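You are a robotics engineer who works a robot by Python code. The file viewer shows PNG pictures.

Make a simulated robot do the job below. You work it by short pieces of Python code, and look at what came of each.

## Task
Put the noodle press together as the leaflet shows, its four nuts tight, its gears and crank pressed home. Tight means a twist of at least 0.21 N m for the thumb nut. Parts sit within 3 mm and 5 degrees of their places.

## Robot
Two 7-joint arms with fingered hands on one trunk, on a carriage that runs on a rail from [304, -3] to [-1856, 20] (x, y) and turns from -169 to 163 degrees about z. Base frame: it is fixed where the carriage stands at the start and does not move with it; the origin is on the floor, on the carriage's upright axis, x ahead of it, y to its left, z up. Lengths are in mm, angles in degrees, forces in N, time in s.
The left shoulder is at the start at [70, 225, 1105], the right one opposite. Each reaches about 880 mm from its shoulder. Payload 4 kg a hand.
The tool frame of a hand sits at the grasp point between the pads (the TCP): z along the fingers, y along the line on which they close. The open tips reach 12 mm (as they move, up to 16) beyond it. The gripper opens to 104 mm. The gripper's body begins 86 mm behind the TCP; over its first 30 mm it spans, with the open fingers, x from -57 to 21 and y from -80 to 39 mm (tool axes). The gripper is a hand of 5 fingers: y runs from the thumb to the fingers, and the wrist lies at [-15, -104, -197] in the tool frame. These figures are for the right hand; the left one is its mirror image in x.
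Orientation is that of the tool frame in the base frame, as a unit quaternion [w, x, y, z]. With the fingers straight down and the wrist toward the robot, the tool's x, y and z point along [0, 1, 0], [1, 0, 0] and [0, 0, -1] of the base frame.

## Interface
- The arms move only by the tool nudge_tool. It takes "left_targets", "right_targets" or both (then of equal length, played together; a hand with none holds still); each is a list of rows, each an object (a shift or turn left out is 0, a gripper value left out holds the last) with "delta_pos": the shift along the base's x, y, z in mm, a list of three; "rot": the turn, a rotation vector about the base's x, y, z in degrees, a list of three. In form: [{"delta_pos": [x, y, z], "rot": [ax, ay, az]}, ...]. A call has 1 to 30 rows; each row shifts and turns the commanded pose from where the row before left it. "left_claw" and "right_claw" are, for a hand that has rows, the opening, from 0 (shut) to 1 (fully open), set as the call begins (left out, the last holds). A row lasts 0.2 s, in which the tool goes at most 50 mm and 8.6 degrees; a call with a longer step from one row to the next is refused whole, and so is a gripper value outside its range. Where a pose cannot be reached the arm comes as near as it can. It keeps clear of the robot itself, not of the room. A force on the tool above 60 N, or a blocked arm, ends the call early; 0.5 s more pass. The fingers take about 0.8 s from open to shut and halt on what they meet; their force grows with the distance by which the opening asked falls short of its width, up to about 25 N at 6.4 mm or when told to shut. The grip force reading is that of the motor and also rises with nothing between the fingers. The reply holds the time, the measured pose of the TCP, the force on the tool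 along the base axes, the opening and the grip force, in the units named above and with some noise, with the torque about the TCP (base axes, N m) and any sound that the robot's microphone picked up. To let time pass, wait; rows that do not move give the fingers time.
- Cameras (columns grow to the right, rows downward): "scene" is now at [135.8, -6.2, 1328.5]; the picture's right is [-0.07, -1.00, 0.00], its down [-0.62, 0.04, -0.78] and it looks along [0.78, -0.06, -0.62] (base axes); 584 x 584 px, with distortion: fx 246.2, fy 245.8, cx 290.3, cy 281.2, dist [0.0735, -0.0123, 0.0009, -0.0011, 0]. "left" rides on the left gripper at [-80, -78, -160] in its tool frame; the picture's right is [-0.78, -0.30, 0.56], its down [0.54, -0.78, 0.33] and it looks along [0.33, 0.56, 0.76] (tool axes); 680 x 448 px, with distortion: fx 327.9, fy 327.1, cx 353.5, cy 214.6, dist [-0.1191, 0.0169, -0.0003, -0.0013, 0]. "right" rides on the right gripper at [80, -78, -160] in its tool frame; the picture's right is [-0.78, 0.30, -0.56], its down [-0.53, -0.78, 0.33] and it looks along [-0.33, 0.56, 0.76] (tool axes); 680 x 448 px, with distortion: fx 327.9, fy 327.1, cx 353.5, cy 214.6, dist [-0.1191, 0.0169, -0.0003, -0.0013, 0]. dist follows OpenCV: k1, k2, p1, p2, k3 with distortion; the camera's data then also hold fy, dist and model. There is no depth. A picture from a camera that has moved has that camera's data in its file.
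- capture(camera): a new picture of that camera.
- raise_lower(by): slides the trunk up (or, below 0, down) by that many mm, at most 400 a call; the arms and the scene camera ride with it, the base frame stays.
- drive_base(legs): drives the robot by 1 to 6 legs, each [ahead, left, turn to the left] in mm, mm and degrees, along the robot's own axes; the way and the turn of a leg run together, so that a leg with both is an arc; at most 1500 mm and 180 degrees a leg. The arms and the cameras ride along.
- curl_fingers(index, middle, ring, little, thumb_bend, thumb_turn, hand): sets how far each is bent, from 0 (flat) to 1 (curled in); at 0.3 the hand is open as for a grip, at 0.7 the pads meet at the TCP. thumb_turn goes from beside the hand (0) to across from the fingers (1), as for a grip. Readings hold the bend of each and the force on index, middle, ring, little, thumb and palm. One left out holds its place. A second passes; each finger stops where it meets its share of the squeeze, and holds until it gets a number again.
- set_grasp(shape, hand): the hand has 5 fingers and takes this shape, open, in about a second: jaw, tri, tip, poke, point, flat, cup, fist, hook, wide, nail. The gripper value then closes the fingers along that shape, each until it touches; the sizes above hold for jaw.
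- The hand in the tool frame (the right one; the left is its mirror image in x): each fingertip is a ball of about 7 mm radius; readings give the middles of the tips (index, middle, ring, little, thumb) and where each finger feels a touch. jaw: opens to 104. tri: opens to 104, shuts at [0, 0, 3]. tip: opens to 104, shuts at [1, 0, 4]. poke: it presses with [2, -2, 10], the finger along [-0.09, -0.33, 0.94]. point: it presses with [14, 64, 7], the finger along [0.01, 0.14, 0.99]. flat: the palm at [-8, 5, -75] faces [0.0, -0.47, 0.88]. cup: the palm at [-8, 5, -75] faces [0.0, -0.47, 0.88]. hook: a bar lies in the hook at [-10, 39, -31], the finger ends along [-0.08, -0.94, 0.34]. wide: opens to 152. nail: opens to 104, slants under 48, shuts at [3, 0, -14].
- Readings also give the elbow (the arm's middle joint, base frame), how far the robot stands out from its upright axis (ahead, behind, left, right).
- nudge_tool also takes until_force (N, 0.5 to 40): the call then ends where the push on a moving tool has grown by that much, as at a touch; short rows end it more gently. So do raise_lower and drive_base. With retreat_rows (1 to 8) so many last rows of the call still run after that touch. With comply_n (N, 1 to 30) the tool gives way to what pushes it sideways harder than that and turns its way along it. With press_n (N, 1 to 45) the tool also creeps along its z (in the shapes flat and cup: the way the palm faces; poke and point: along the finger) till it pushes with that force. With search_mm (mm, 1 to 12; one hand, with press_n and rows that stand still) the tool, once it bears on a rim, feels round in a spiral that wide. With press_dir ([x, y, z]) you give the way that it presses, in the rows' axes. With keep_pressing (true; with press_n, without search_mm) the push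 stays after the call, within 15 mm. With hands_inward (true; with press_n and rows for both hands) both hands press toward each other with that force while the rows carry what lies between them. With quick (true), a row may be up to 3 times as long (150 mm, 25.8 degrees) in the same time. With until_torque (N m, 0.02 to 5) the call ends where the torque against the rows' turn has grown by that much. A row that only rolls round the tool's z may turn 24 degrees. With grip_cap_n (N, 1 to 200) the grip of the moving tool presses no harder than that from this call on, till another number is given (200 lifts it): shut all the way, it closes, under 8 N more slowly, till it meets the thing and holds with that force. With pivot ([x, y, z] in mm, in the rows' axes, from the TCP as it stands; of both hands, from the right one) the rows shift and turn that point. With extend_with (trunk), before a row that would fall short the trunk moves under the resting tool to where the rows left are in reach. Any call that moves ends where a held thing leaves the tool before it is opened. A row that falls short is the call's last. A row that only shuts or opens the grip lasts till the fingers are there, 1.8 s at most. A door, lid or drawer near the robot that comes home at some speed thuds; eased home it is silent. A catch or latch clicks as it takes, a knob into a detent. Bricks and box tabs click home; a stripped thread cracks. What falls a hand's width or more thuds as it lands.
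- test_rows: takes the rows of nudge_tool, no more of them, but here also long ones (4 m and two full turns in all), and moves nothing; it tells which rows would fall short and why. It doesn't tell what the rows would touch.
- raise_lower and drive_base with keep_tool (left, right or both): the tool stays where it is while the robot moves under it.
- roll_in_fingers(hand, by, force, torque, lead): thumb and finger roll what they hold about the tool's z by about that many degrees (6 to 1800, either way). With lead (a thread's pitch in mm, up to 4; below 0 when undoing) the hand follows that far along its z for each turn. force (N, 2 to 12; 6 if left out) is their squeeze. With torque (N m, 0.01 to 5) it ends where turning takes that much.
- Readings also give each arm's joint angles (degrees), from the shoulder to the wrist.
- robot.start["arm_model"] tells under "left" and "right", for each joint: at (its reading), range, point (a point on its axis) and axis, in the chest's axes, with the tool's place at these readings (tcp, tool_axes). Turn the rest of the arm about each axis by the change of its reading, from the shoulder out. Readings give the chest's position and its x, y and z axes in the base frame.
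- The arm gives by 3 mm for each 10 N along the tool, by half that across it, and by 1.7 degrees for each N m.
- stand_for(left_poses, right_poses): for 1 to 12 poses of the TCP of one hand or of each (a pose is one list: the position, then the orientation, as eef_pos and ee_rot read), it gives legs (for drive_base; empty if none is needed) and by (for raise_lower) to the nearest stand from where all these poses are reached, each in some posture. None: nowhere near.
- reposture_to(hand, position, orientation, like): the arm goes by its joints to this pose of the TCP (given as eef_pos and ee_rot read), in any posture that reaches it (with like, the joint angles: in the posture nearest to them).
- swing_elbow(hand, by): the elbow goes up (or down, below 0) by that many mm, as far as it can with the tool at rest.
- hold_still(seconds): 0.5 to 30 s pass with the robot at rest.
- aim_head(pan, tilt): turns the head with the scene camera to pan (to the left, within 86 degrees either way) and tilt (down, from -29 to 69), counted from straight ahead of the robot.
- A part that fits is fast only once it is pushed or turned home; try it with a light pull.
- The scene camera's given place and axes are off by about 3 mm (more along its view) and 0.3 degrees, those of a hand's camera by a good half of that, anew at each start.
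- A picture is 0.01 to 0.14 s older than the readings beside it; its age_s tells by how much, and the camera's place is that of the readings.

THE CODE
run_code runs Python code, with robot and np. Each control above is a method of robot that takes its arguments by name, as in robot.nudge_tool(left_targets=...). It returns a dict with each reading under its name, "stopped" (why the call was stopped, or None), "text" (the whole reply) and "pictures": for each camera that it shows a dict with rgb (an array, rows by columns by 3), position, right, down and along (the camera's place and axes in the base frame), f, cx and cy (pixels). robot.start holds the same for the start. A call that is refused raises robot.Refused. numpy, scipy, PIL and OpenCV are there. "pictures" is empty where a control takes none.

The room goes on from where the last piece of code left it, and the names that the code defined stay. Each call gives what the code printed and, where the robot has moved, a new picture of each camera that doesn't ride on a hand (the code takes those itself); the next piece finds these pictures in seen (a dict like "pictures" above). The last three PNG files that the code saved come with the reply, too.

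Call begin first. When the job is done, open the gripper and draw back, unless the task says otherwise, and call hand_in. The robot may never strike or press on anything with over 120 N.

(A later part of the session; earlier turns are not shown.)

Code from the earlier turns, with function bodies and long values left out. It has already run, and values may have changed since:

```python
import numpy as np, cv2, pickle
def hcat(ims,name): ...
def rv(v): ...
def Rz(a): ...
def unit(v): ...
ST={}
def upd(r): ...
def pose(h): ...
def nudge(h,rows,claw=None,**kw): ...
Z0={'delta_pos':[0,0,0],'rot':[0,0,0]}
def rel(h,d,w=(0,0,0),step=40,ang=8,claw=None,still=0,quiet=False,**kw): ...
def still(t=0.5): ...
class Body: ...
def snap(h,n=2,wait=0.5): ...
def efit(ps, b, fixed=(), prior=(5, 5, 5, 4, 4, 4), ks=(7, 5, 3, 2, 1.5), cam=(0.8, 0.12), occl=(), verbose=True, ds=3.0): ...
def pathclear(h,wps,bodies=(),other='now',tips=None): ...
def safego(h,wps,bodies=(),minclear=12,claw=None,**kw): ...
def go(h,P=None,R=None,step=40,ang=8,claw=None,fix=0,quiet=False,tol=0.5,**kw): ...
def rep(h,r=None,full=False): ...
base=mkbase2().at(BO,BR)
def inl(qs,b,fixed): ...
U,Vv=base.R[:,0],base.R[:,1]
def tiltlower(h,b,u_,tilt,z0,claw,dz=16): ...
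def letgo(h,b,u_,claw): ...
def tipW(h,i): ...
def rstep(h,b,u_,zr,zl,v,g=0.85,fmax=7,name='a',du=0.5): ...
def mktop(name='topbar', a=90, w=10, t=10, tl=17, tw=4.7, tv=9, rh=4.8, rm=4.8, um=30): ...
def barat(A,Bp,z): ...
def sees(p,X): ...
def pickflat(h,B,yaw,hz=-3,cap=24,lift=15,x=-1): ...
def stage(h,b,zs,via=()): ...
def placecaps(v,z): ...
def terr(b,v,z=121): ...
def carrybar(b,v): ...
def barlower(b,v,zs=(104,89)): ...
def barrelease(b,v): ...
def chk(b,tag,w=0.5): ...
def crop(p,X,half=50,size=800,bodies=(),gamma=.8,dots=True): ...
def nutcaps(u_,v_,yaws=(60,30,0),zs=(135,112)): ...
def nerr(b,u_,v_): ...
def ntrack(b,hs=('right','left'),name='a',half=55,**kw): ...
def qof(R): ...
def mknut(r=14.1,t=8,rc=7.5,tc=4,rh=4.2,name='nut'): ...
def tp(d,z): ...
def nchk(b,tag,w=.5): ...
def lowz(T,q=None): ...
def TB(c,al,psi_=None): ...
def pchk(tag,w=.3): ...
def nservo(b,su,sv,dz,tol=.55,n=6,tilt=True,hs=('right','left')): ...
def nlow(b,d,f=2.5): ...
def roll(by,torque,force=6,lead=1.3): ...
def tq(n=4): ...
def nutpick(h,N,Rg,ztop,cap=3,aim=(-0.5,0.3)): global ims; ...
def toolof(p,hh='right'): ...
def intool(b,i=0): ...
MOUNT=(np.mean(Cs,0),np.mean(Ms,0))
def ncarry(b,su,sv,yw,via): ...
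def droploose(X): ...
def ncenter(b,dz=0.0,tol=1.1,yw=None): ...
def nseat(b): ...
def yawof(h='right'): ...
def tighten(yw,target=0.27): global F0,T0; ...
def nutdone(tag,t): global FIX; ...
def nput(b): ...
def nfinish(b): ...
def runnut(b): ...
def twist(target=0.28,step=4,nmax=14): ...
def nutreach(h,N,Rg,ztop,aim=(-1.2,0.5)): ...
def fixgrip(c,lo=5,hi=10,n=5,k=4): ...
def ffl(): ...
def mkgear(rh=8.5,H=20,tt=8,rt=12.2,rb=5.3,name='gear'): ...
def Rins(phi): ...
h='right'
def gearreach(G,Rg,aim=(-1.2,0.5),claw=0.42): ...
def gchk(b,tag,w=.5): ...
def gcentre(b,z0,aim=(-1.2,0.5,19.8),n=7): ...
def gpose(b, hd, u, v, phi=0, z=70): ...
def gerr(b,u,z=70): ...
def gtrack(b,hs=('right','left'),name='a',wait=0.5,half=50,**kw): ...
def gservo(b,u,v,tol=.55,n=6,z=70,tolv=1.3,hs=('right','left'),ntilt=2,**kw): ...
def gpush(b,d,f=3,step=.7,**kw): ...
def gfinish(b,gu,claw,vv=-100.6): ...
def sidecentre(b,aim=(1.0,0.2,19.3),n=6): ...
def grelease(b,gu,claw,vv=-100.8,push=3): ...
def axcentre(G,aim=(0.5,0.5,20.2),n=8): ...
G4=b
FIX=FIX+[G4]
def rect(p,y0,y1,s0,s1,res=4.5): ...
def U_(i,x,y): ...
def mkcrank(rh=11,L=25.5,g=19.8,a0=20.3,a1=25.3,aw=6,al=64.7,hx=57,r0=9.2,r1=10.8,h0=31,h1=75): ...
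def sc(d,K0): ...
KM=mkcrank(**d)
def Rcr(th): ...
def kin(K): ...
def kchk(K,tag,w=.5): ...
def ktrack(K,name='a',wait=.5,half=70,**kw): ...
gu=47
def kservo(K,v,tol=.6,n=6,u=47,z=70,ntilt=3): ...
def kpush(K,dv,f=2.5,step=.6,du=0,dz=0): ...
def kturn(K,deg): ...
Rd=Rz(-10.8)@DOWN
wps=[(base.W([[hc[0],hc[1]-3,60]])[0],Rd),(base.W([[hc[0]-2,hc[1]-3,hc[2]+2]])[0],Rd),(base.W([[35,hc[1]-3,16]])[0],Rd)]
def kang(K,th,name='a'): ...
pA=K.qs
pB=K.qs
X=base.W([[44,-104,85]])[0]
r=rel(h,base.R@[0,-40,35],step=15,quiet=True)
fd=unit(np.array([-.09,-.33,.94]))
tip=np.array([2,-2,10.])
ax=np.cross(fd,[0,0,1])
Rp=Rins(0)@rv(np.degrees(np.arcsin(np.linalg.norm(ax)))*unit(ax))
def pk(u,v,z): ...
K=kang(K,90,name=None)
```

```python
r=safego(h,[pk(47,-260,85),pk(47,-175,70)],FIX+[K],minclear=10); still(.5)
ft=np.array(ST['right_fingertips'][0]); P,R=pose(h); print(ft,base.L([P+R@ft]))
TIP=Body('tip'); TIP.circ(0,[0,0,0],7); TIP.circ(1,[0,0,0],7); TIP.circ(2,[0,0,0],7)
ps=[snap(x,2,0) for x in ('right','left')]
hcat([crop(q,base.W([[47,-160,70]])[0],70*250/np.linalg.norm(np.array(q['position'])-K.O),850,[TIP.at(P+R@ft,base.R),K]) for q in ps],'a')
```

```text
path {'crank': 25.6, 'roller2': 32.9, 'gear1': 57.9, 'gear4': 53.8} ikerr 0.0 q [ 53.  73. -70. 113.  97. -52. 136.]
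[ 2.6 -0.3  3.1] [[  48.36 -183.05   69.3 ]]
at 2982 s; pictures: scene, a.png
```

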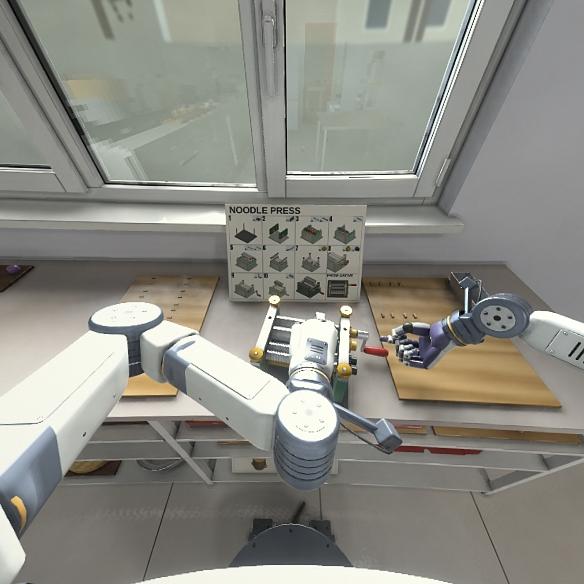

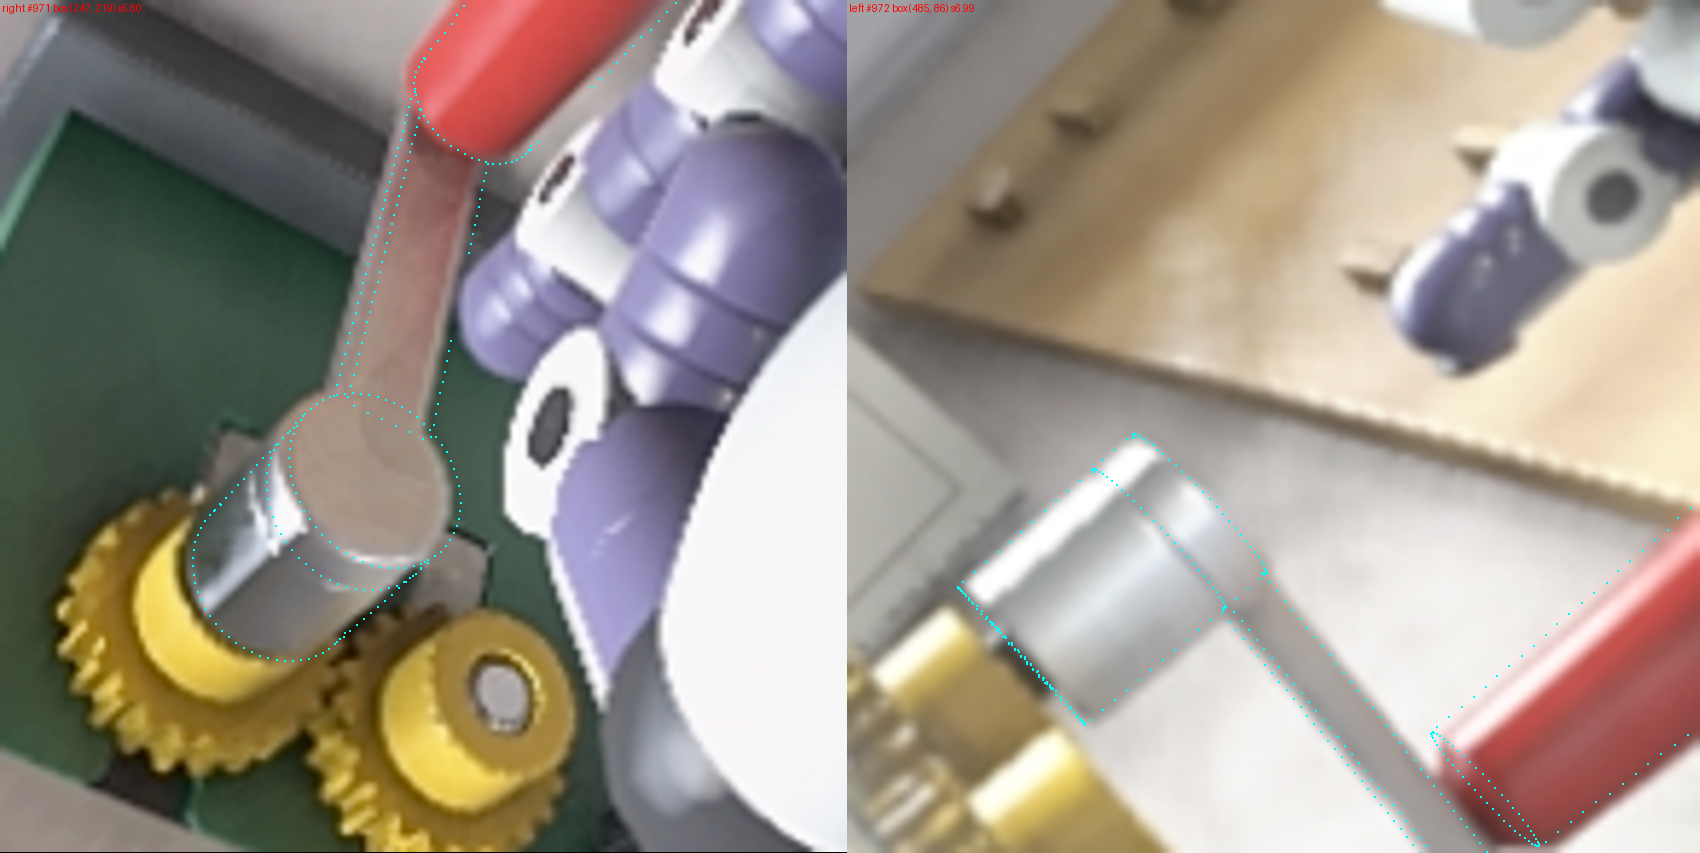

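```python
ST.pop('heard',None)
r=rel(h,base.R@[-1,22,.7],step=3,until_force=3,quiet=True)
r=rel(h,Vv*9,step=.6,until_force=2.5,quiet=True); print(bool(r['stopped']),ST.pop('heard',None))
def pressup(fmax=7,n=8,dv=.8):
    for i in range(n):
        still(.5); he=ST.pop('heard',None); f=base.R.T@np.array(ST[h+'_mean force']); P,R=pose(h)
        print(np.round(f,1),'tip',np.round(base.L([P+R@np.array(ST['right_fingertips'][0])])[0],1),'ff',ST['right_finger forces'][0],he)
        if he or f[1]<-fmax: return he
        r=rel(h,Vv*dv,step=.4,quiet=True)
he=pressup()
```

```text
r P[756.1, -195.2, 829.1] F[0.3, 0.2, -0.5] T[-0.01, 0.0, -0.01] gap 0.0 ff[0.5, 0.0, 0.1, 0.0, 0.1]
   STOP=stopped in row 12 (right hand) by asked force :: 
True None
[-0.  -0.4 -0.2] tip [  45.7 -155.9   68.8] ff 0.5 None
[ 0.3 -3.9 -0.2] tip [  46.  -155.3   68.1] ff 3.6 None
[ 0.2 -3.4 -0.6] tip [  47.1 -154.1   70.8] ff 3.8 None
[ 0.2 -5.   1.4] tip [  45.2 -156.5   68.4] ff 5.2 None
[-1.3 -4.9  0.3] tip [  47.4 -154.3   69.8] ff 4.2 None
[-1.4 -8.8  1.9] tip [  47.2 -155.4   68.7] ff 8.6 None
at 2994 s; pictures: scene
```

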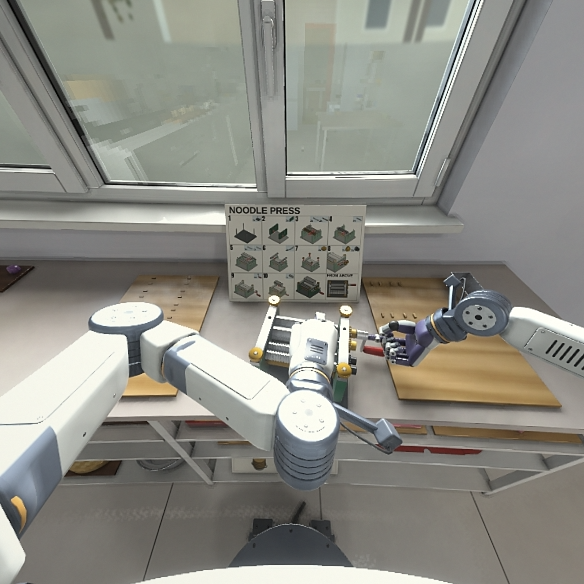

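```python
r=rel(h,-Vv*8,step=1.5,quiet=True); r=rel(h,-Vv*70+[0,0,25],step=12,quiet=True); print(ST.pop('heard',None))
upd(robot.set_grasp(shape='tip',hand=h))
nudge(h,[Z0]*4,claw=0.4); print(ST['right_fingertips'])
K=kang(K,89,name=None)
wps=[(base.W([[47,-220,135]])[0],Rd),(base.W([[47,-138,125]])[0],Rd),(base.W([[47,-138,73.5]])[0],Rd)]
print(pathclear(h,wps,FIX+[K]))
```

```text
None
[[-1.2, 27.0, 3.9], [-9.7, -4.1, -47.5], [-24.8, -7.5, -55.1], [-35.9, -8.0, -62.0], [-0.8, -28.7, 3.0]]
coarse [ 0.6 -0.3 -0.8  1.7  1.1  2.7]
inliers 0.73, after search 0.74
gear du 0.27 dz 0.32 v -122.80 tilt u,z [-0.2 -0.5] inl 0.74 F(uvz) [-0.3  0.5  0. ] ff [0.0, 0.0, 0.1]
arm angle 88.48486482464206 None
path {'crank': 7.5, 'roller': 10.8, 'roller2': 13.5, 'nutRR': 21.8, 'gear1': 8.8, 'gear4': 16.3, 'other': 11.4, 'base': 31.4, 'plate': 28.3, 'cutter2': 29.7, 'topbarR': 25.6, 'gear3': 25.4, 'scraper': 32.2, 'comb': 44.4, 'cutter': 47.3, 'gear2': 44.9} ikerr 0.0 q [ 64.  50. -78. 126.  35. -90.  84.]
(7.5, 0.0017483344015848659)
at 3001 s; pictures: scene
```

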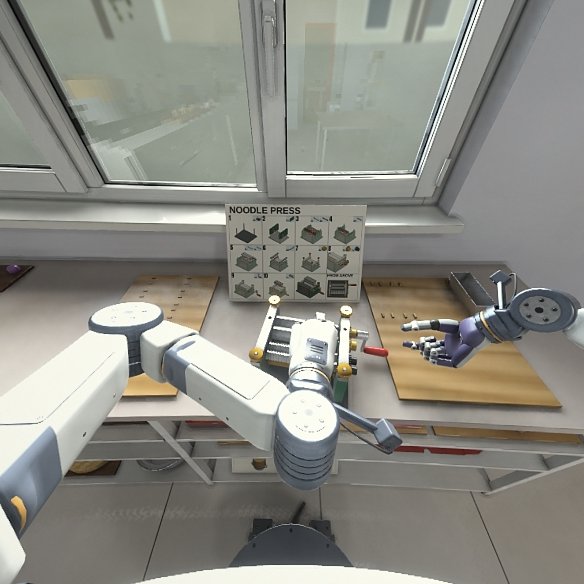

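```python
Rd2=rv(Vv*20)@Rd; hubc=base.W([[47,-137,70]])[0]
wps=[(base.W([[60,-220,135]])[0],Rd2),(hubc-Rd2[:,2]*50,Rd2),(hubc-Rd2[:,2]*22,Rd2)]
r=safego(h,wps,FIX+[K],minclear=10)
print(pathclear(h,[(hubc-Rd2[:,2]*3.3,Rd2)],FIX+[K]))
def hubin(K):
    p=K.qs[0]; A=np.array([p['right'],p['down'],p['along']]); return MOUNT[0]+MOUNT[1]@(A@(K.W([[0,0,14]])[0]-np.array(p['position'])))
K=kang(K,89); print(hubin(K))
```

```text
path {'crank': 13.0, 'roller2': 19.0, 'topbarR': 29.0, 'nutRR': 26.9, 'gear4': 19.5, 'base': 35.9, 'plate': 29.3, 'scraper': 40.9, 'roller': 22.5, 'gear1': 17.3, 'gear3': 45.7, 'cutter2': 50.1} ikerr 0.0 q [ 70.  46. -73. 112.  62. -92.  73.]
path {'base': 33.9, 'plate': 28.3, 'scraper': 33.8, 'comb': 50.4, 'cutter2': 38.7, 'roller': 11.0, 'roller2': 13.5, 'topbarR': 26.0, 'nutRR': 23.6, 'gear1': 8.3, 'gear3': 34.5, 'gear4': 15.6, 'crank': 7.6, 'cutter': 58.1, 'gear2': 55.9} ikerr 0.0 q [ 67.  46. -73. 113.  59. -91.  73.]
(7.6, 0.0002702091944600883)
coarse [-0.4  0.5 -0.8 -0.1  2.3 -1.7]
inliers 0.77, after search 0.75
gear du 0.43 dz 0.15 v -122.89 tilt u,z [ 0.2 -0.5] inl 0.77 F(uvz) [ 0.3  0.2 -0.1] ff [0.0, 0.0, 0.0]
arm angle 88.98419772888569 None
[-0.81  0.9  23.14]
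at 3006 s; pictures: scene, a.png
```

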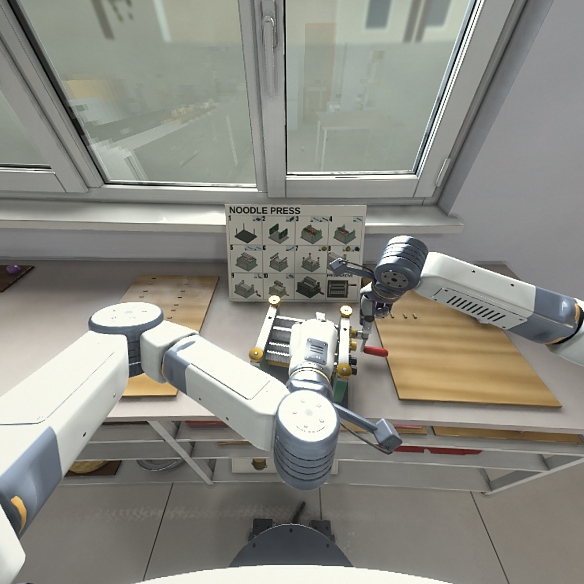

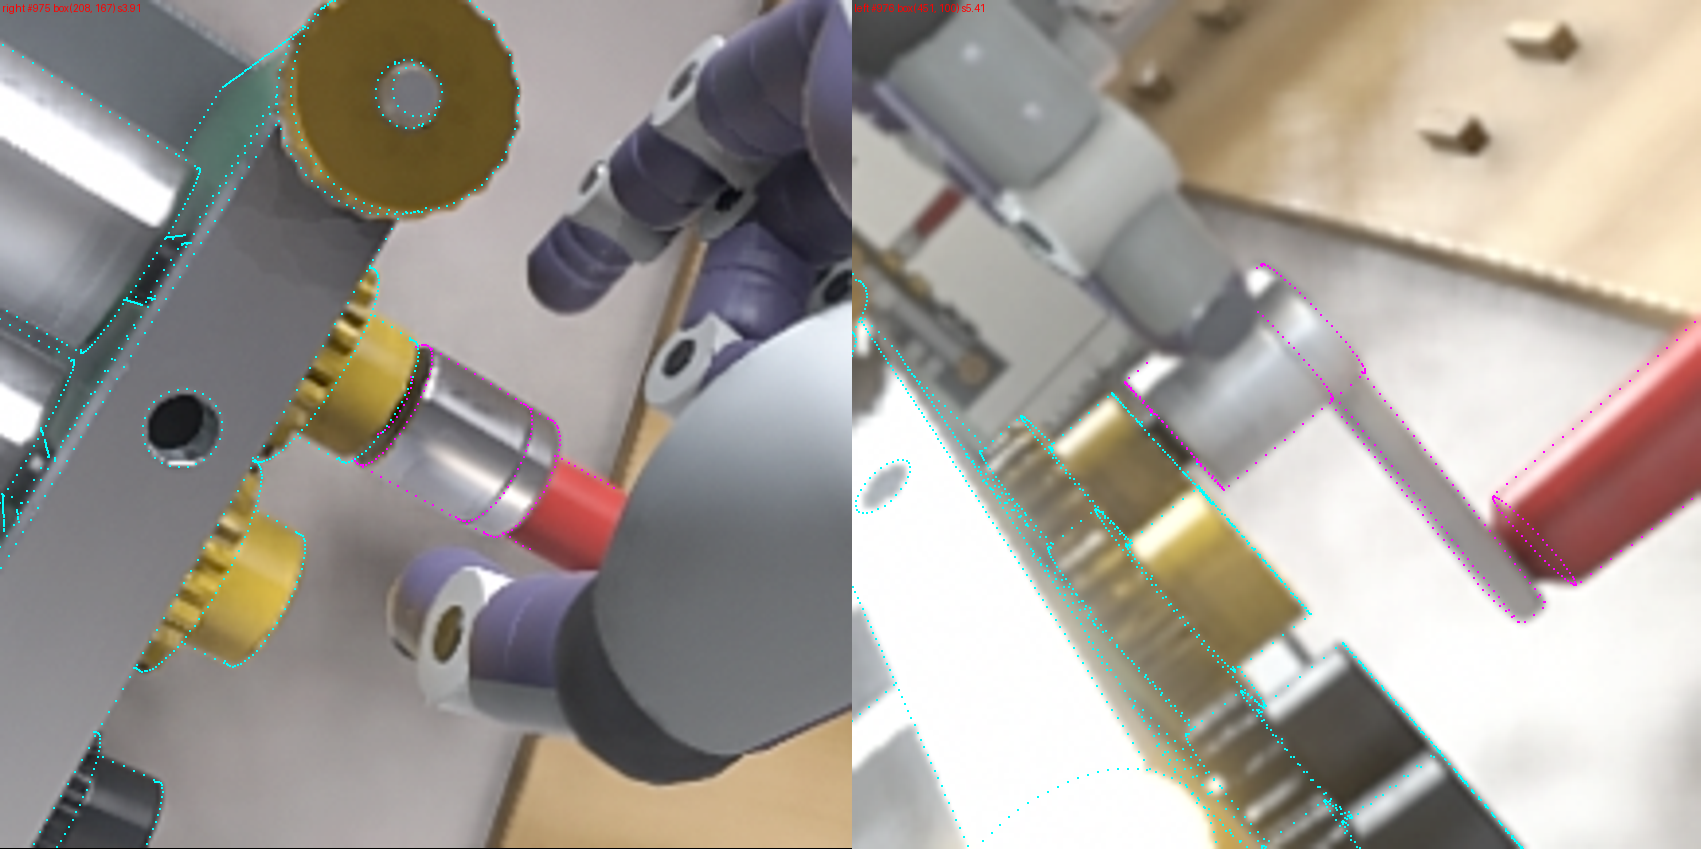

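```python
ST.pop('heard',None)
e=hubin(K)-[-1,0,3.4]; r=rel(h,pose(h)[1]@e,step=2,until_force=3,quiet=True)
K=kang(K,89,name=None); print(hubin(K))
r=nudge(h,[Z0]*5,claw=0,grip_cap_n=18); rep(h,r); print(ST.pop('heard',None))
still(.5); print(np.round(base.R.T@np.array(ST[h+'_mean force']),1),ST[h+'_touch'])
PS=[[snap(x,2,0) for x in ('right','left')]]
for i in range(7):
    r=rel(h,-Vv*1.0,step=.5,quiet=True); still(.5); f=base.R.T@np.array(ST[h+'_mean force']); he=ST.pop('heard',None)
    K=ktrack(K,wait=0,name=None,pri=(.7,.7,2,1,1,1),pivot=(0,0,10)); print(np.round(f,1),he,'v %.2f'%base.L([K.O])[0][1],'tool v %.1f'%base.L([pose(h)[0]])[0][1],[ST[h+'_finger forces'][j] for j in (0,4)])
    if f[1]>2.6 or he: break
PS.append(K.qs)
hcat([crop(q[0],base.W([[47,-108,80]])[0],105,650,FIX,gamma=.8) for q in PS]+[crop(q[1],base.W([[47,-120,70]])[0],32,325,[],gamma=1) for q in PS],'a')
```

```text
coarse [-0.7  0.2 -0.5 -0.6  2.4 -1.6]
inliers 0.79, after search 0.79
gear du 0.36 dz 0.33 v -122.88 tilt u,z [ 0.6 -0.5] inl 0.79 F(uvz) [ 0.5 -0.  -0.3] ff [0.1, 0.0, 0.0]
arm angle 89.63288263733118 None
[ 1.87 -2.07  2.34]
r P[765.9, -176.0, 827.8] F[-2.2, -0.3, 0.5] T[-0.02, 0.04, 0.02] gap 14.0 ff[16.5, 0.0, 0.0, 0.0, 17.2]
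None
[-2. -0. -0.] [[0.4, 8.2, 2.1], None, None, None, [0.2, -13.4, 2.3]]
[-1.7  1.2 -0.3] None v -123.38 tool v -138.4 [16.8, 16.9]
[-0.7  1.1 -0.4] None v -124.18 tool v -139.3 [16.9, 17.0]
[-1.1  2.6 -0.1] None v -124.95 tool v -141.6 [17.3, 16.8]
[-0.6  2.1  0.1] None v -124.95 tool v -141.6 [17.3, 16.9]
[-0.8  2.   0.1] None v -124.95 tool v -141.7 [17.1, 17.0]
[-0.9  4.8 -0.1] None v -124.85 tool v -141.0 [17.5, 17.7]
at 3019 s; pictures: scene, a.png
```

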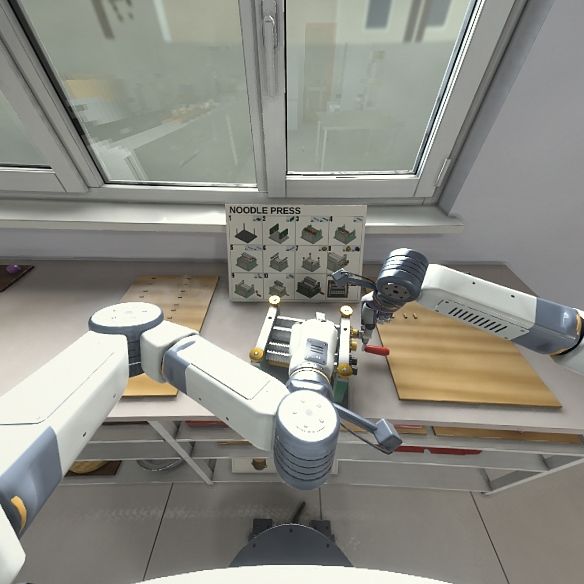

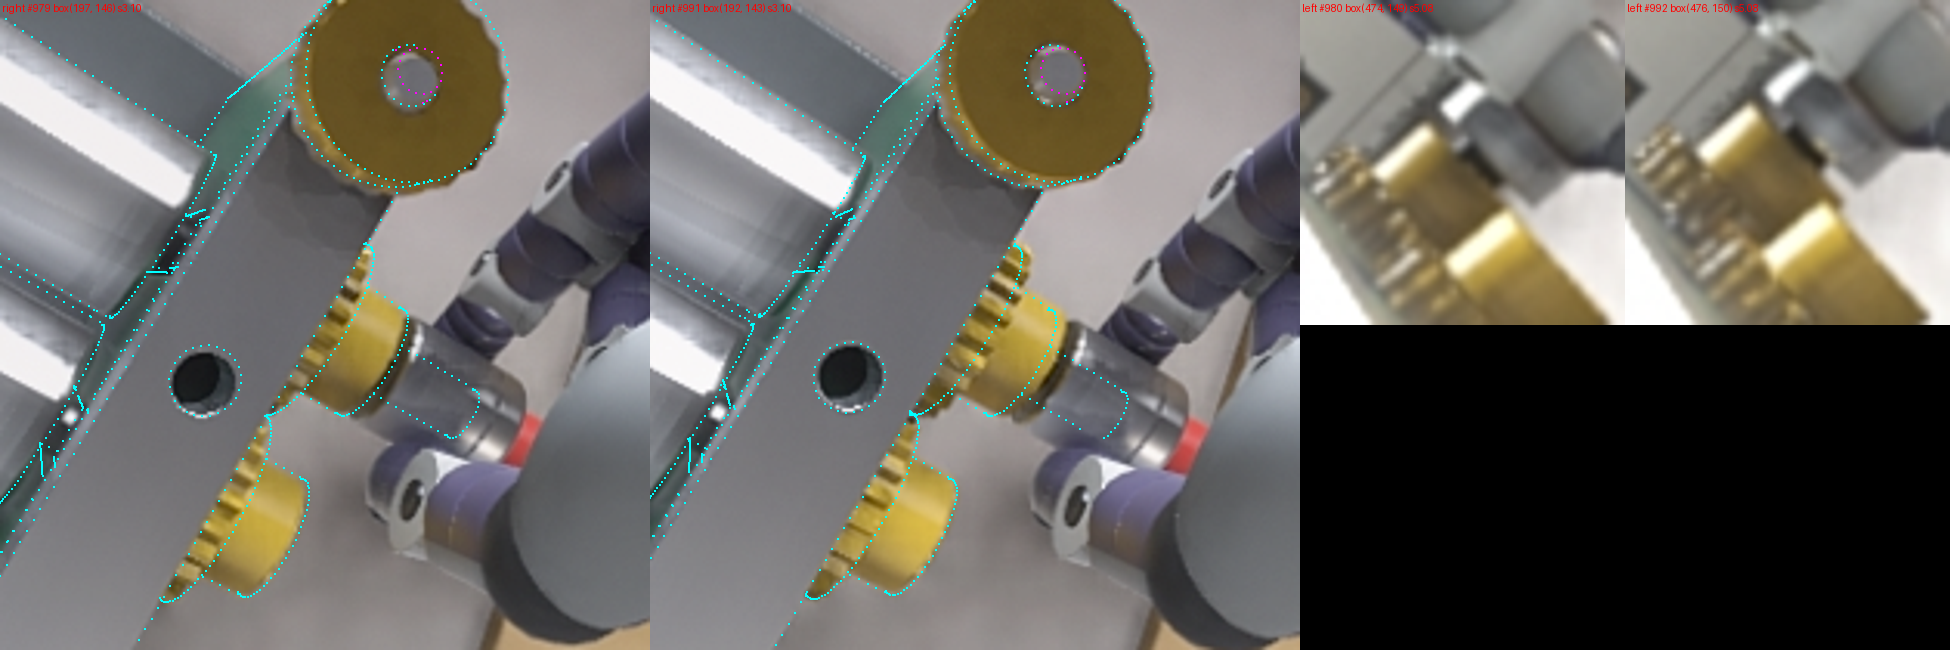

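```python
r=rel(h,Vv*1.5,step=.5,quiet=True); still(.5); print(np.round(base.R.T@np.array(ST[h+'_mean force']),1),ST.pop('heard',None))
r=nudge(h,[Z0]*4,claw=0.36); print(ST.pop('heard',None))
P,R=pose(h); r=rel(h,-R[:,2]*35-Vv*8,step=6,until_force=3,quiet=True); r=rel(h,-R[:,2]*20-Vv*70,step=15,quiet=True)
upd(robot.set_grasp(shape='poke',hand=h)); still(1)
K=ktrack(K,wait=0,name=None,pri=(.7,.7,2,1,1,2),pivot=(0,0,10)); gerr(K,47)
G4n=gtrack(G4.at(G4.O-Vv*2,G4.R),wait=0,name=None) if False else None
ft=np.array(ST['right_fingertips'][0]); print(ft)
for tilt in (20,30,40):
    Rq=rv(-U*tilt)@Rp; print(np.round(base.R.T@(Rq@fd),2))
    def pq(u,v,z): return base.W([[u,v,z]])[0]-Rq@ft,Rq
    pathclear(h,[pq(47,-220,150),pq(47,-135,100),pq(47,-117.5,88.3)],FIX+[K])
```

```text
[-0.9  3.3  0.1] None
None
gear du 0.24 dz 0.74 v -125.07 tilt u,z [ 0.3 -0.7] inl 0.73 F(uvz) [-0.2 -0.5  0.1] ff [0.1, 0.0, 0.1]
[ 1.7 -0.2  3.5]
[-0.    0.94 -0.34]
path {'crank': -4.6, 'roller': 24.0, 'roller2': 1.8, 'topbarR': 9.7, 'nutRR': 25.9, 'gear1': 15.0, 'gear4': -1.5, 'base': 29.1, 'plate': 10.5, 'scraper': 22.1, 'cutter2': 39.2, 'gear3': 35.3, 'cutter': 52.4, 'gear2': 50.3, 'comb': 57.1} ikerr 0.0 q [ 61.  54. -65. 116.  77. -84. 162.]
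[-0.    0.87 -0.5 ]
path {'crank': -1.9, 'roller': 24.3, 'roller2': 4.5, 'topbarR': 9.7, 'nutRR': 25.9, 'gear1': 15.0, 'gear4': -1.5, 'base': 29.1, 'plate': 10.5, 'scraper': 22.1, 'cutter2': 41.3, 'gear3': 37.1, 'gear2': 51.9, 'comb': 57.8, 'cutter': 54.3} ikerr 0.0 q [ 63.  48. -66. 115.  73. -96. 166.]
[-0.    0.77 -0.64]
path {'crank': 0.2, 'roller': 24.3, 'roller2': 4.8, 'topbarR': 9.7, 'nutRR': 25.9, 'gear1': 15.0, 'gear4': -1.5, 'base': 29.1, 'plate': 10.5, 'scraper': 22.1, 'cutter2': 43.0, 'gear3': 38.5, 'comb': 57.5, 'cutter': 56.0, 'gear2': 53.4} ikerr 0.0 q [  65.   42.  -67.  112.   70. -107.  169.]
at 3028 s; pictures: scene
```

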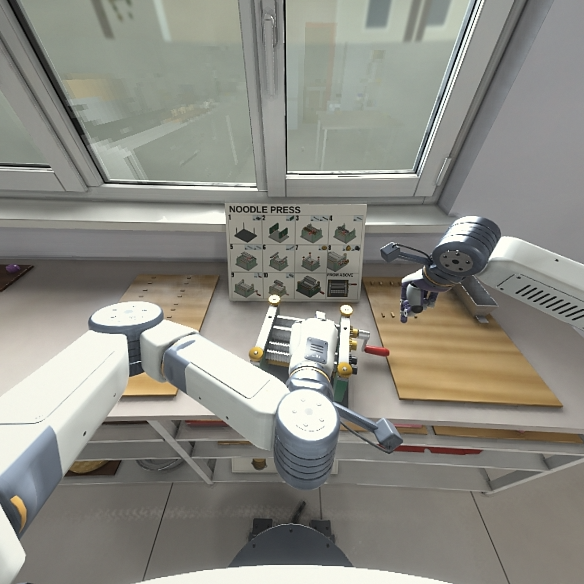

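```python
for yw,ph in ((15,0),(25,0),(35,0),(25,20),(25,-25)):
    Rq=rv(Vv*-ph)@Rz(yw)@Rp; print(yw,ph,np.round(base.R.T@(Rq@fd),2))
    off=lambda rr: np.array([47+rr*np.cos(np.radians(ph)),0,70+rr*np.sin(np.radians(ph))])
    def pq(rr,v): return base.W([off(rr)+[0,v,0]])[0]-Rq@ft,Rq
    pathclear(h,[pq(70,-240),pq(30,-140),pq(18.5,-118.5)],FIX+[K])
```

```text
15 0 [-0.26  0.97  0.  ]
path {'rightparts': 51.5, 'crank': -3.6, 'roller2': 5.0, 'plate': 10.8, 'gear4': -0.8, 'base': 18.8, 'scraper': 16.1, 'roller': 33.2, 'topbarR': 16.7, 'nutRR': 33.2, 'gear1': 28.8, 'cutter2': 58.4, 'gear3': 54.4} ikerr 0.0 q [ 53.  57. -62. 101.  97. -68. 125.]
25 0 [-0.42  0.91  0.  ]
path {'rightparts': 48.5, 'roller2': 5.0, 'crank': -0.6, 'plate': 10.8, 'gear4': -0.8, 'base': 18.8, 'scraper': 16.1, 'roller': 38.1, 'topbarR': 16.7, 'nutRR': 33.2, 'gear1': 28.8} ikerr 0.0 q [ 55.  54. -62.  95. 100. -75. 113.]
35 0 [-0.57  0.82  0.  ]
path {'rightparts': 47.2, 'roller2': 5.0, 'crank': 1.5, 'plate': 10.8, 'gear4': -0.8, 'base': 18.8, 'scraper': 16.1, 'roller': 38.1, 'topbarR': 16.7, 'nutRR': 33.2, 'gear1': 28.8} ikerr 0.0 q [ 57.  50. -62.  89. 102. -82. 102.]
25 20 [-0.4   0.91 -0.14]
path {'roller2': 5.0, 'crank': -0.6, 'plate': 10.8, 'topbarR': 15.0, 'nutRR': 28.4, 'gear4': -0.9, 'base': 19.3, 'scraper': 17.7, 'roller': 37.4, 'gear1': 28.1, 'gear3': 59.8} ikerr 0.0 q [ 53.  61. -63. 109.  85. -59. 115.]
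25 -25 [-0.38  0.91  0.18]
path {'crank': -0.6, 'rightparts': 24.7, 'room': 30.0, 'roller2': 5.0, 'plate': 10.8, 'gear4': -0.7, 'base': 19.5, 'scraper': 14.6, 'roller': 37.0, 'topbarR': 19.0, 'nutRR': 40.3, 'gear1': 27.8} ikerr 0.0 q [ 56.  44. -61.  75. 113. -94. 114.]
at 3028 s; pictures: none, as the robot has not moved
```

```python
ph=8; Rq=rv(Vv*-ph)@Rz(38)@Rp
off=lambda rr: np.array([47+rr*np.cos(np.radians(ph)),0,70+rr*np.sin(np.radians(ph))])
def pq(rr,v): return base.W([off(rr)+[0,v,0]])[0]-Rq@ft,Rq
P0,R0=pose(h)
r=safego(h,[(pq(70,-240)[0]+[0,0,30],Rq),pq(45,-160),pq(24,-124)],FIX+[K],minclear=2,until_force=4)
def tipinfo():
    still(.5); P,R=pose(h); t=base.L([P+R@np.array(ST['right_fingertips'][0])])[0]; print('tip',np.round(t,1),'r %.1f'%np.hypot(t[0]-47,t[2]-70),'F',np.round(base.R.T@np.array(ST[h+'_mean force']),1),'ff',ST['right_finger forces'][0],ST.pop('heard',None)); return t
t=tipinfo()
FX=[B for B in FIX if B.name not in('gear4','roller2')]
def both(g,K,name='a'):
    ps=[snap(x,2,0) for x in ('right','left')]
    g,qs=efit(ps,g,FX,prior=(.5,.5,1.5,.5,.5,.01),ks=(5,3,2,1.5),verbose=False); K,q2=efit(ps,K,FX,prior=(.5,.5,1.5,.5,.5,2),ks=(5,3,2,1.5),verbose=False)
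    print('gear v %.2f (%.2f) crank v %.2f (%.2f)'%(base.L([g.O])[0][1],inl(qs,g,FX),base.L([K.O])[0][1],inl(q2,K,FX)))
    if name: hcat([crop(q,base.W([[52,-118,70]])[0],40*250/np.linalg.norm(np.array(q['position'])-K.O),850,[g,K]+FX) for q in qs],name)
    return g,K
g4,K=both(G4.at(G4.O-Vv*2,G4.R),K)
```

```text
path {'roller2': 10.5, 'crank': 4.5, 'base': 22.5, 'plate': 16.3, 'topbarR': 22.4, 'nutRR': 32.8, 'gear4': 5.1, 'scraper': 24.1, 'roller': 43.7, 'gear1': 35.6} ikerr 0.0 q [ 58.  52. -62.  92.  98. -79.  99.]
tip [  72.1 -121.5   74.9] r 25.6 F [ 0.1 -0.3 -0. ] ff 0.0 None
gear v -102.60 (0.90) crank v -125.13 (0.75)
at 3037 s; pictures: scene, a.png
```

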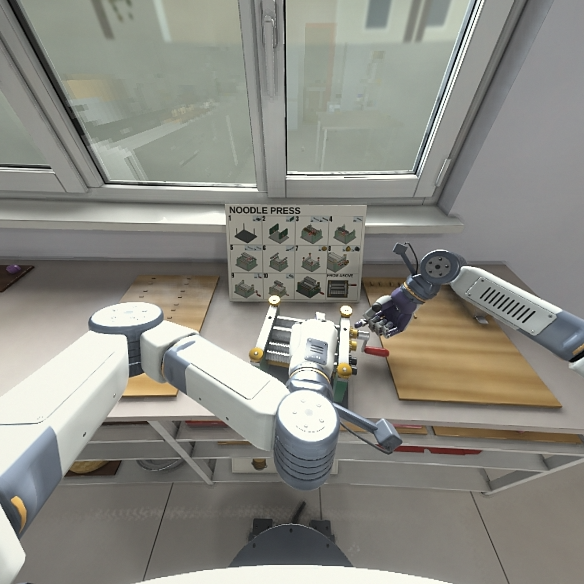

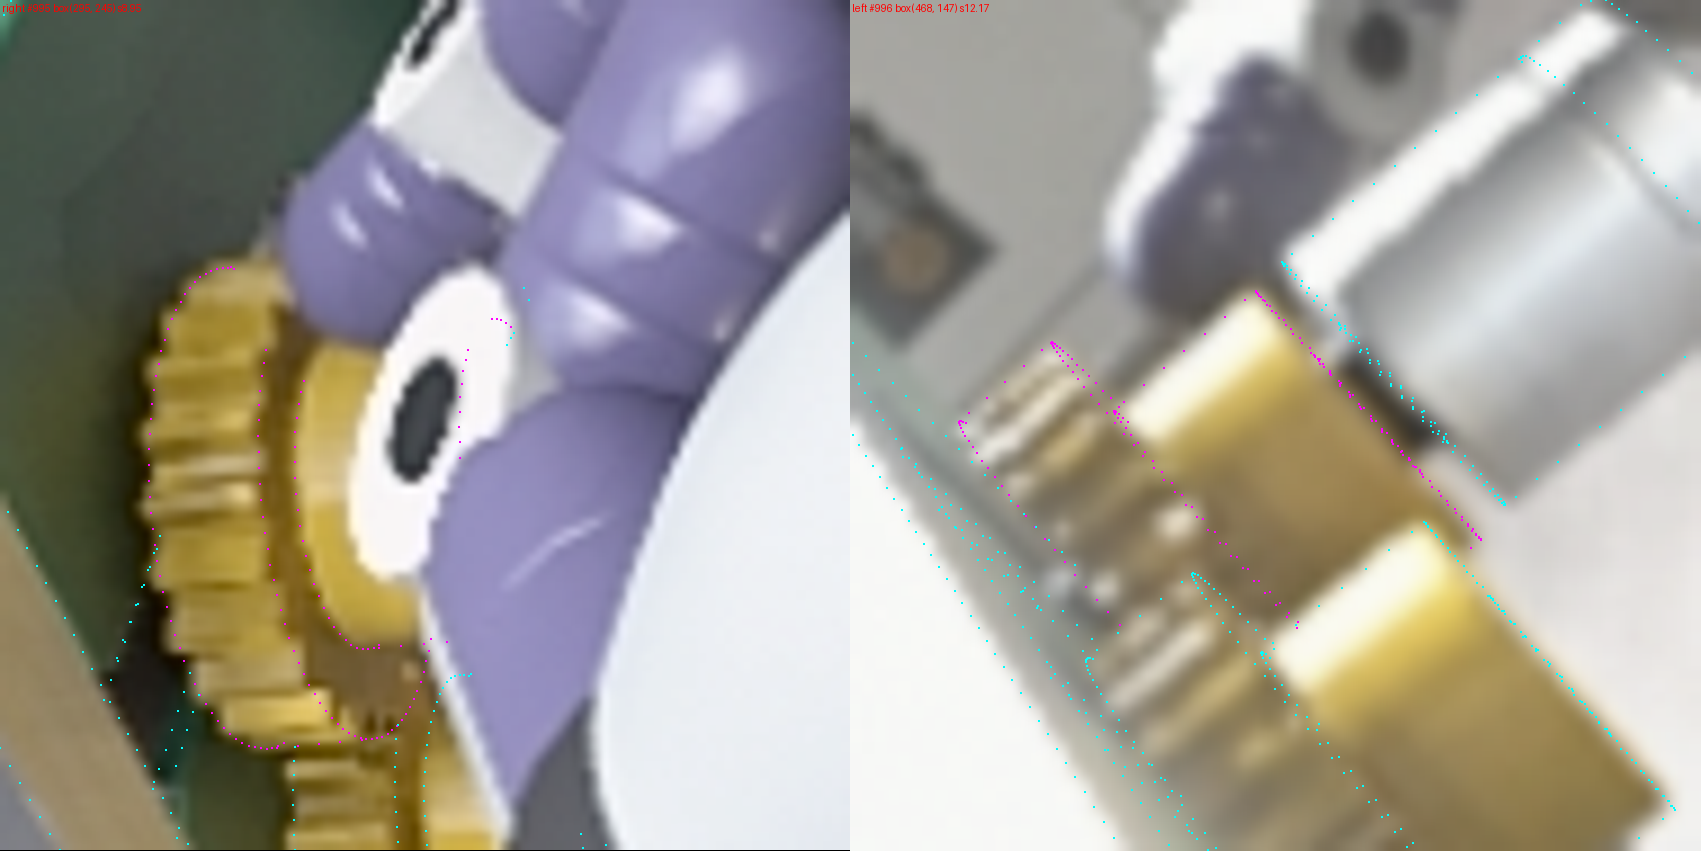

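```python
r=rel(h,base.R@[-8.5,1,-1.5],step=.6,until_force=1.8,quiet=True); t=tipinfo()
for i in range(8):
    r=rel(h,Vv*1.0,step=.5,quiet=True); he=ST.get('heard'); t=tipinfo(); f=base.R.T@np.array(ST[h+'_mean force'])
    g4,K=both(g4,K)
    if he or f[1]<-2.5: break
```

```text
tip [  64.7 -122.7   72.2] r 17.8 F [0.6 0.2 0.2] ff 0.3 None
tip [  65.  -120.8   71.9] r 18.1 F [ 0.1 -0.2 -0.1] ff 0.5 None
gear v -101.69 (0.81) crank v -125.09 (0.77)
tip [  63.3 -119.2   70.8] r 16.3 F [ 0.8 -0.5 -0.3] ff 1.0 snap
gear v -102.30 (0.82) crank v -125.14 (0.74)
at 3044 s; pictures: scene, a.png
```

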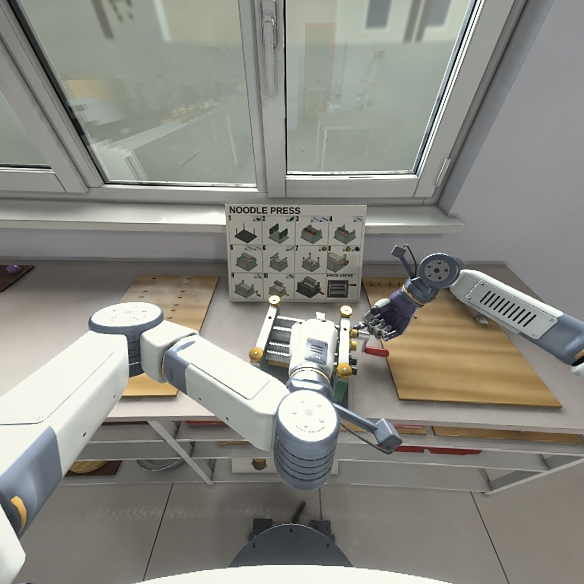

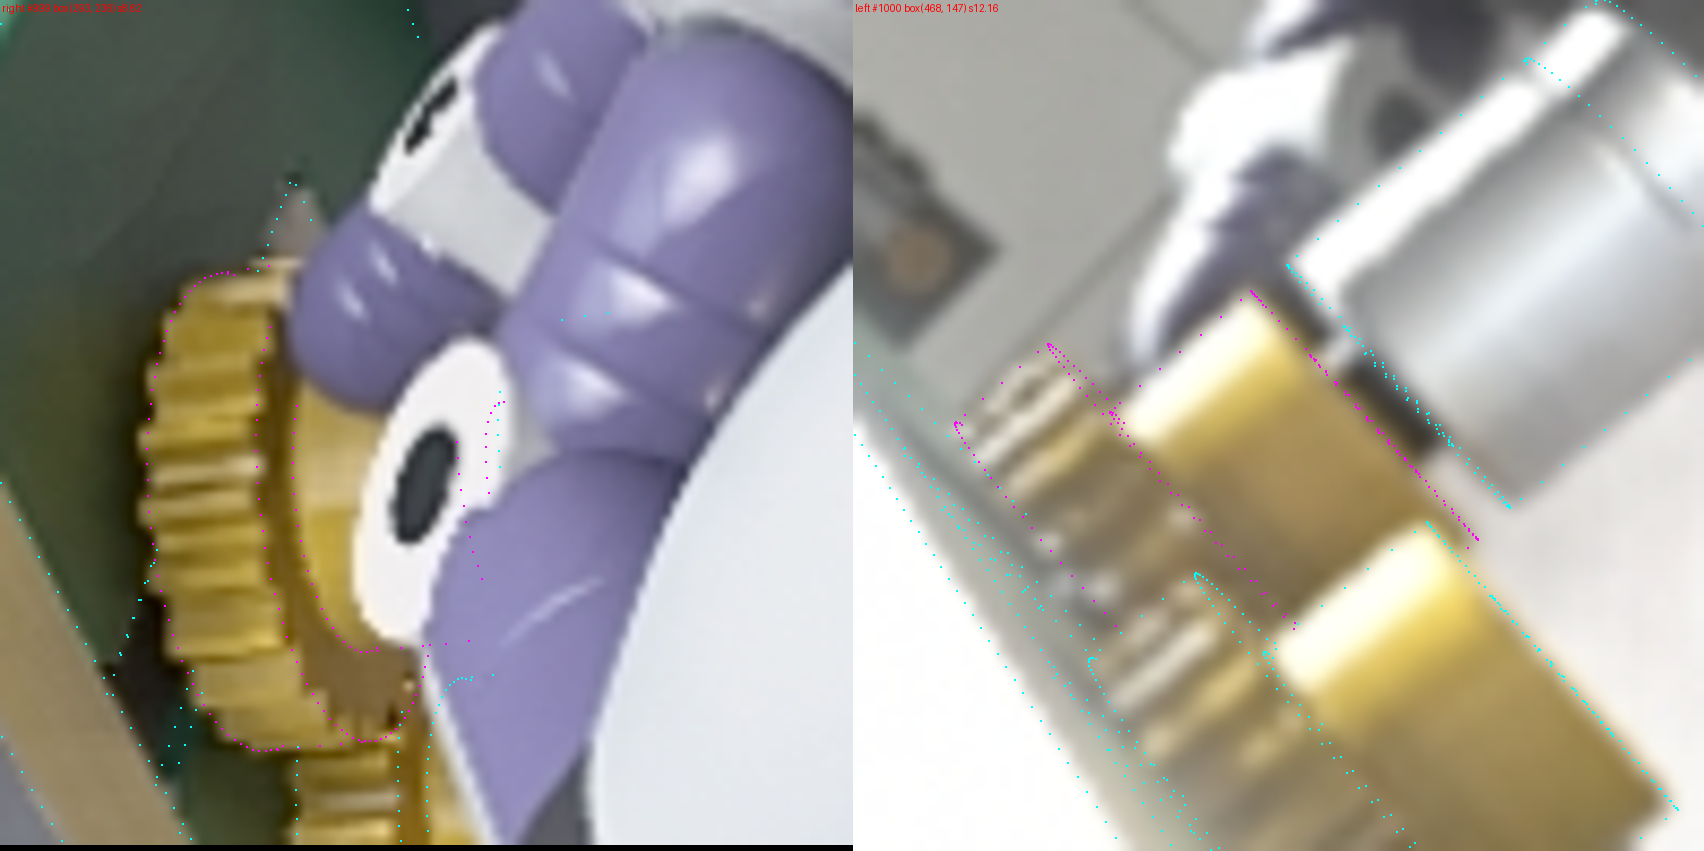

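```python
for i in range(7):
    r=rel(h,base.R@[.15,.9,0],step=.45,quiet=True); he=ST.get('heard'); t=tipinfo(); f=base.R.T@np.array(ST[h+'_mean force'])
    g4,K=both(g4,K)
    if he or f[1]<-3 or base.L([K.O])[0][1]>-124.4: break
```

```text
tip [  64.1 -117.1   71.9] r 17.2 F [0.  0.1 0.3] ff 0.0 None
gear v -102.35 (0.81) crank v -125.09 (0.74)
tip [  64.1 -117.3   71.9] r 17.3 F [-0.2  0.2  0.1] ff 0.0 None
gear v -102.38 (0.83) crank v -125.08 (0.74)
tip [  64.  -116.3   71.9] r 17.1 F [-0.  -0.5  0.2] ff 0.1 None
gear v -102.34 (0.84) crank v -125.06 (0.74)
tip [  65.4 -116.    72.1] r 18.5 F [-0.  -1.5 -0.2] ff 1.6 None
gear v -102.18 (0.79) crank v -125.08 (0.80)
tip [  66.6 -115.8   73.9] r 20.0 F [ 0.1 -0.6 -0.7] ff 0.7 None
gear v -101.97 (0.83) crank v -124.90 (0.75)
tip [  66.5 -115.8   72.5] r 19.7 F [-0.1 -1.5  0.4] ff 1.2 None
gear v -101.95 (0.83) crank v -124.74 (0.79)
tip [  64.8 -113.    74. ] r 18.2 F [ 0.7 -1.8 -0.8] ff 1.8 None
gear v -100.78 (0.80) crank v -123.57 (0.77)
at 3054 s; pictures: scene, a.png
```

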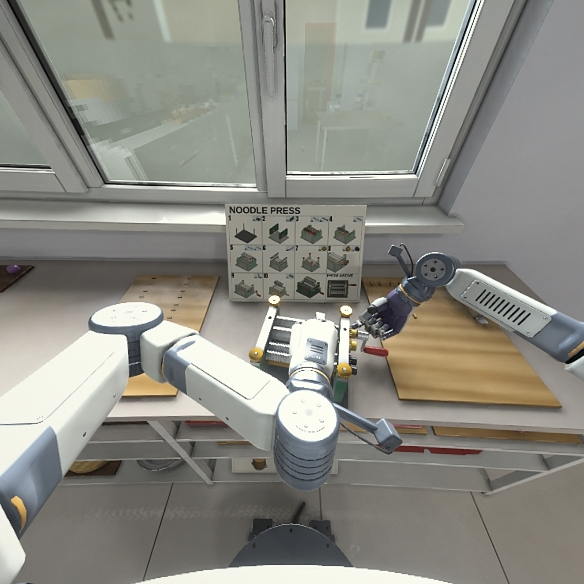

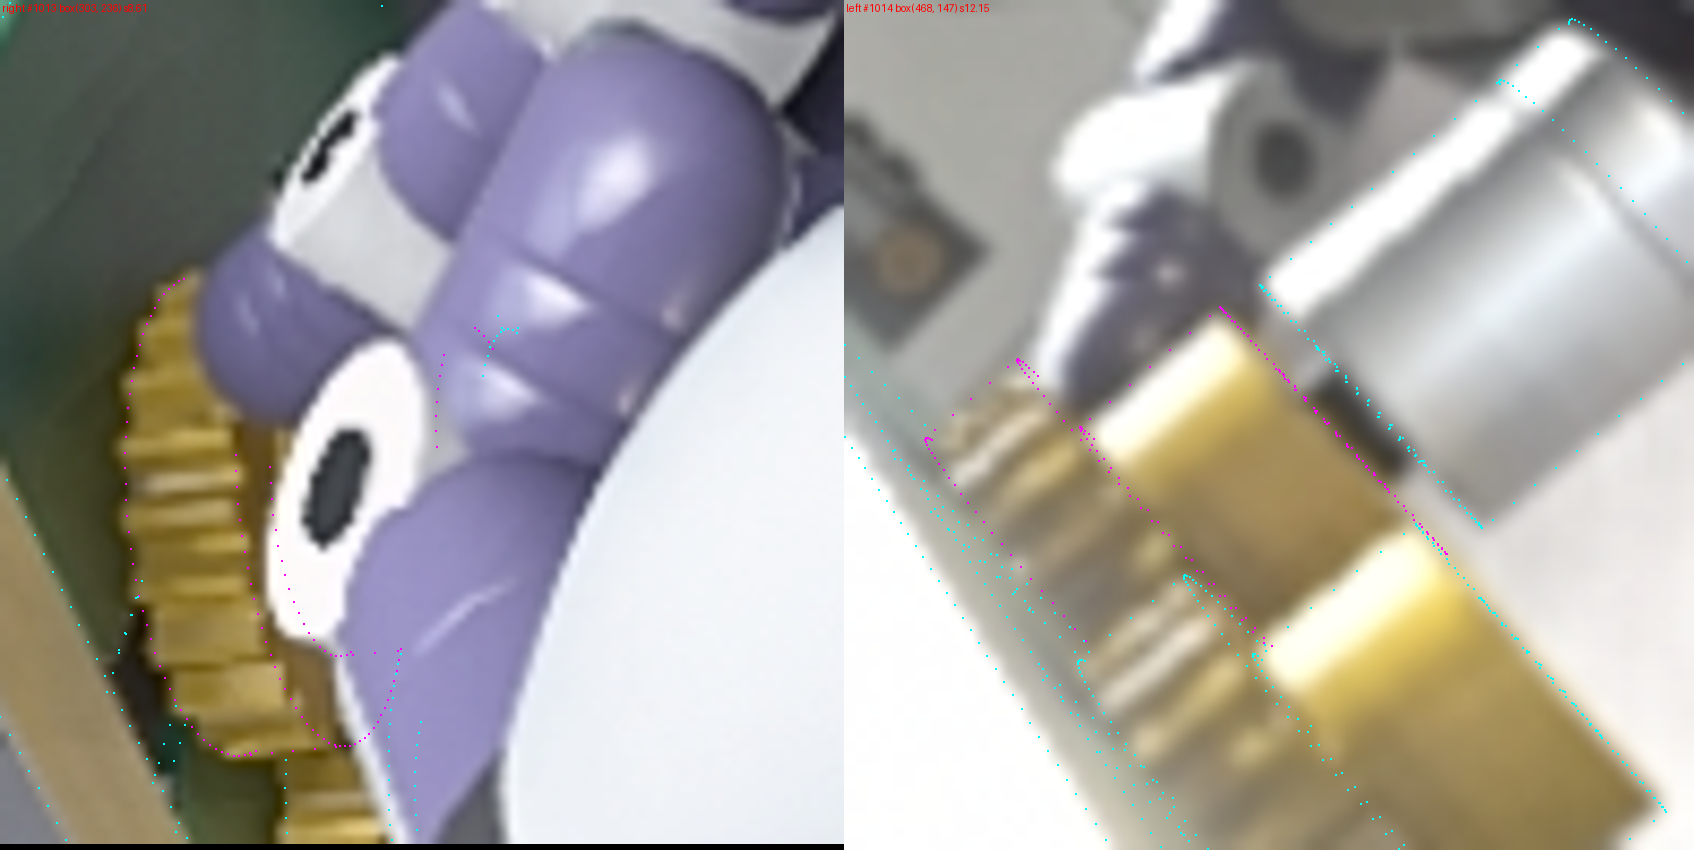

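```python
r=rel(h,base.R@[5,-6,0.7],step=1.5,quiet=True); r=rel(h,base.R@[22,-35,8],step=6,quiet=True); print(ST.pop('heard',None))
K=kang(K,89,name=None); KF=K; KF.name='crank'
G4=g4; G4.name='gear4'; FIX=[B for B in FIX if B.name!='gear4']+[G4,KF]
Rq=Rz(-12)@Rp
def pg(u,v,z): return base.W([[u,v,z]])[0]-Rq@ft,Rq
print(pathclear(h,[(pose(h)[0]+[0,0,45]-Vv*40,pose(h)[1]),pg(13,-215,110),pg(13,-140,78),pg(13,-128,78),pg(13,-140,78),pg(-27,-140,77),pg(-27,-128,77),pg(-49,-140,77),pg(-49,-128,77)],FIX))
```

```text
None
coarse [ 0.1  0.4 -1.  -2.8  0.5 -2. ]
inliers 0.75, after search 0.71
gear du -0.18 dz 0.21 v -123.31 tilt u,z [-0.3 -0.4] inl 0.75 F(uvz) [ 0.1 -0.6 -1. ] ff [0.0, 0.0, 0.1]
arm angle 89.07660156939957 None
path {'roller2': 20.7, 'gear4': 15.8, 'crank': 14.7, 'plate': 19.9, 'cutter2': 0.3, 'roller': 0.7, 'topbarR': 20.5, 'gear1': -1.1, 'gear3': -1.4, 'scraper': 24.1, 'comb': 22.5, 'cutter': -0.9, 'gear2': -1.4, 'nutFR': 38.3, 'base': 35.8, 'nutRR': 59.6} ikerr 0.0 q [  5.  57. -20. 138.  63. -72. 169.]
(-1.4, 0.030425236566736652)
at 3058 s; pictures: scene
```

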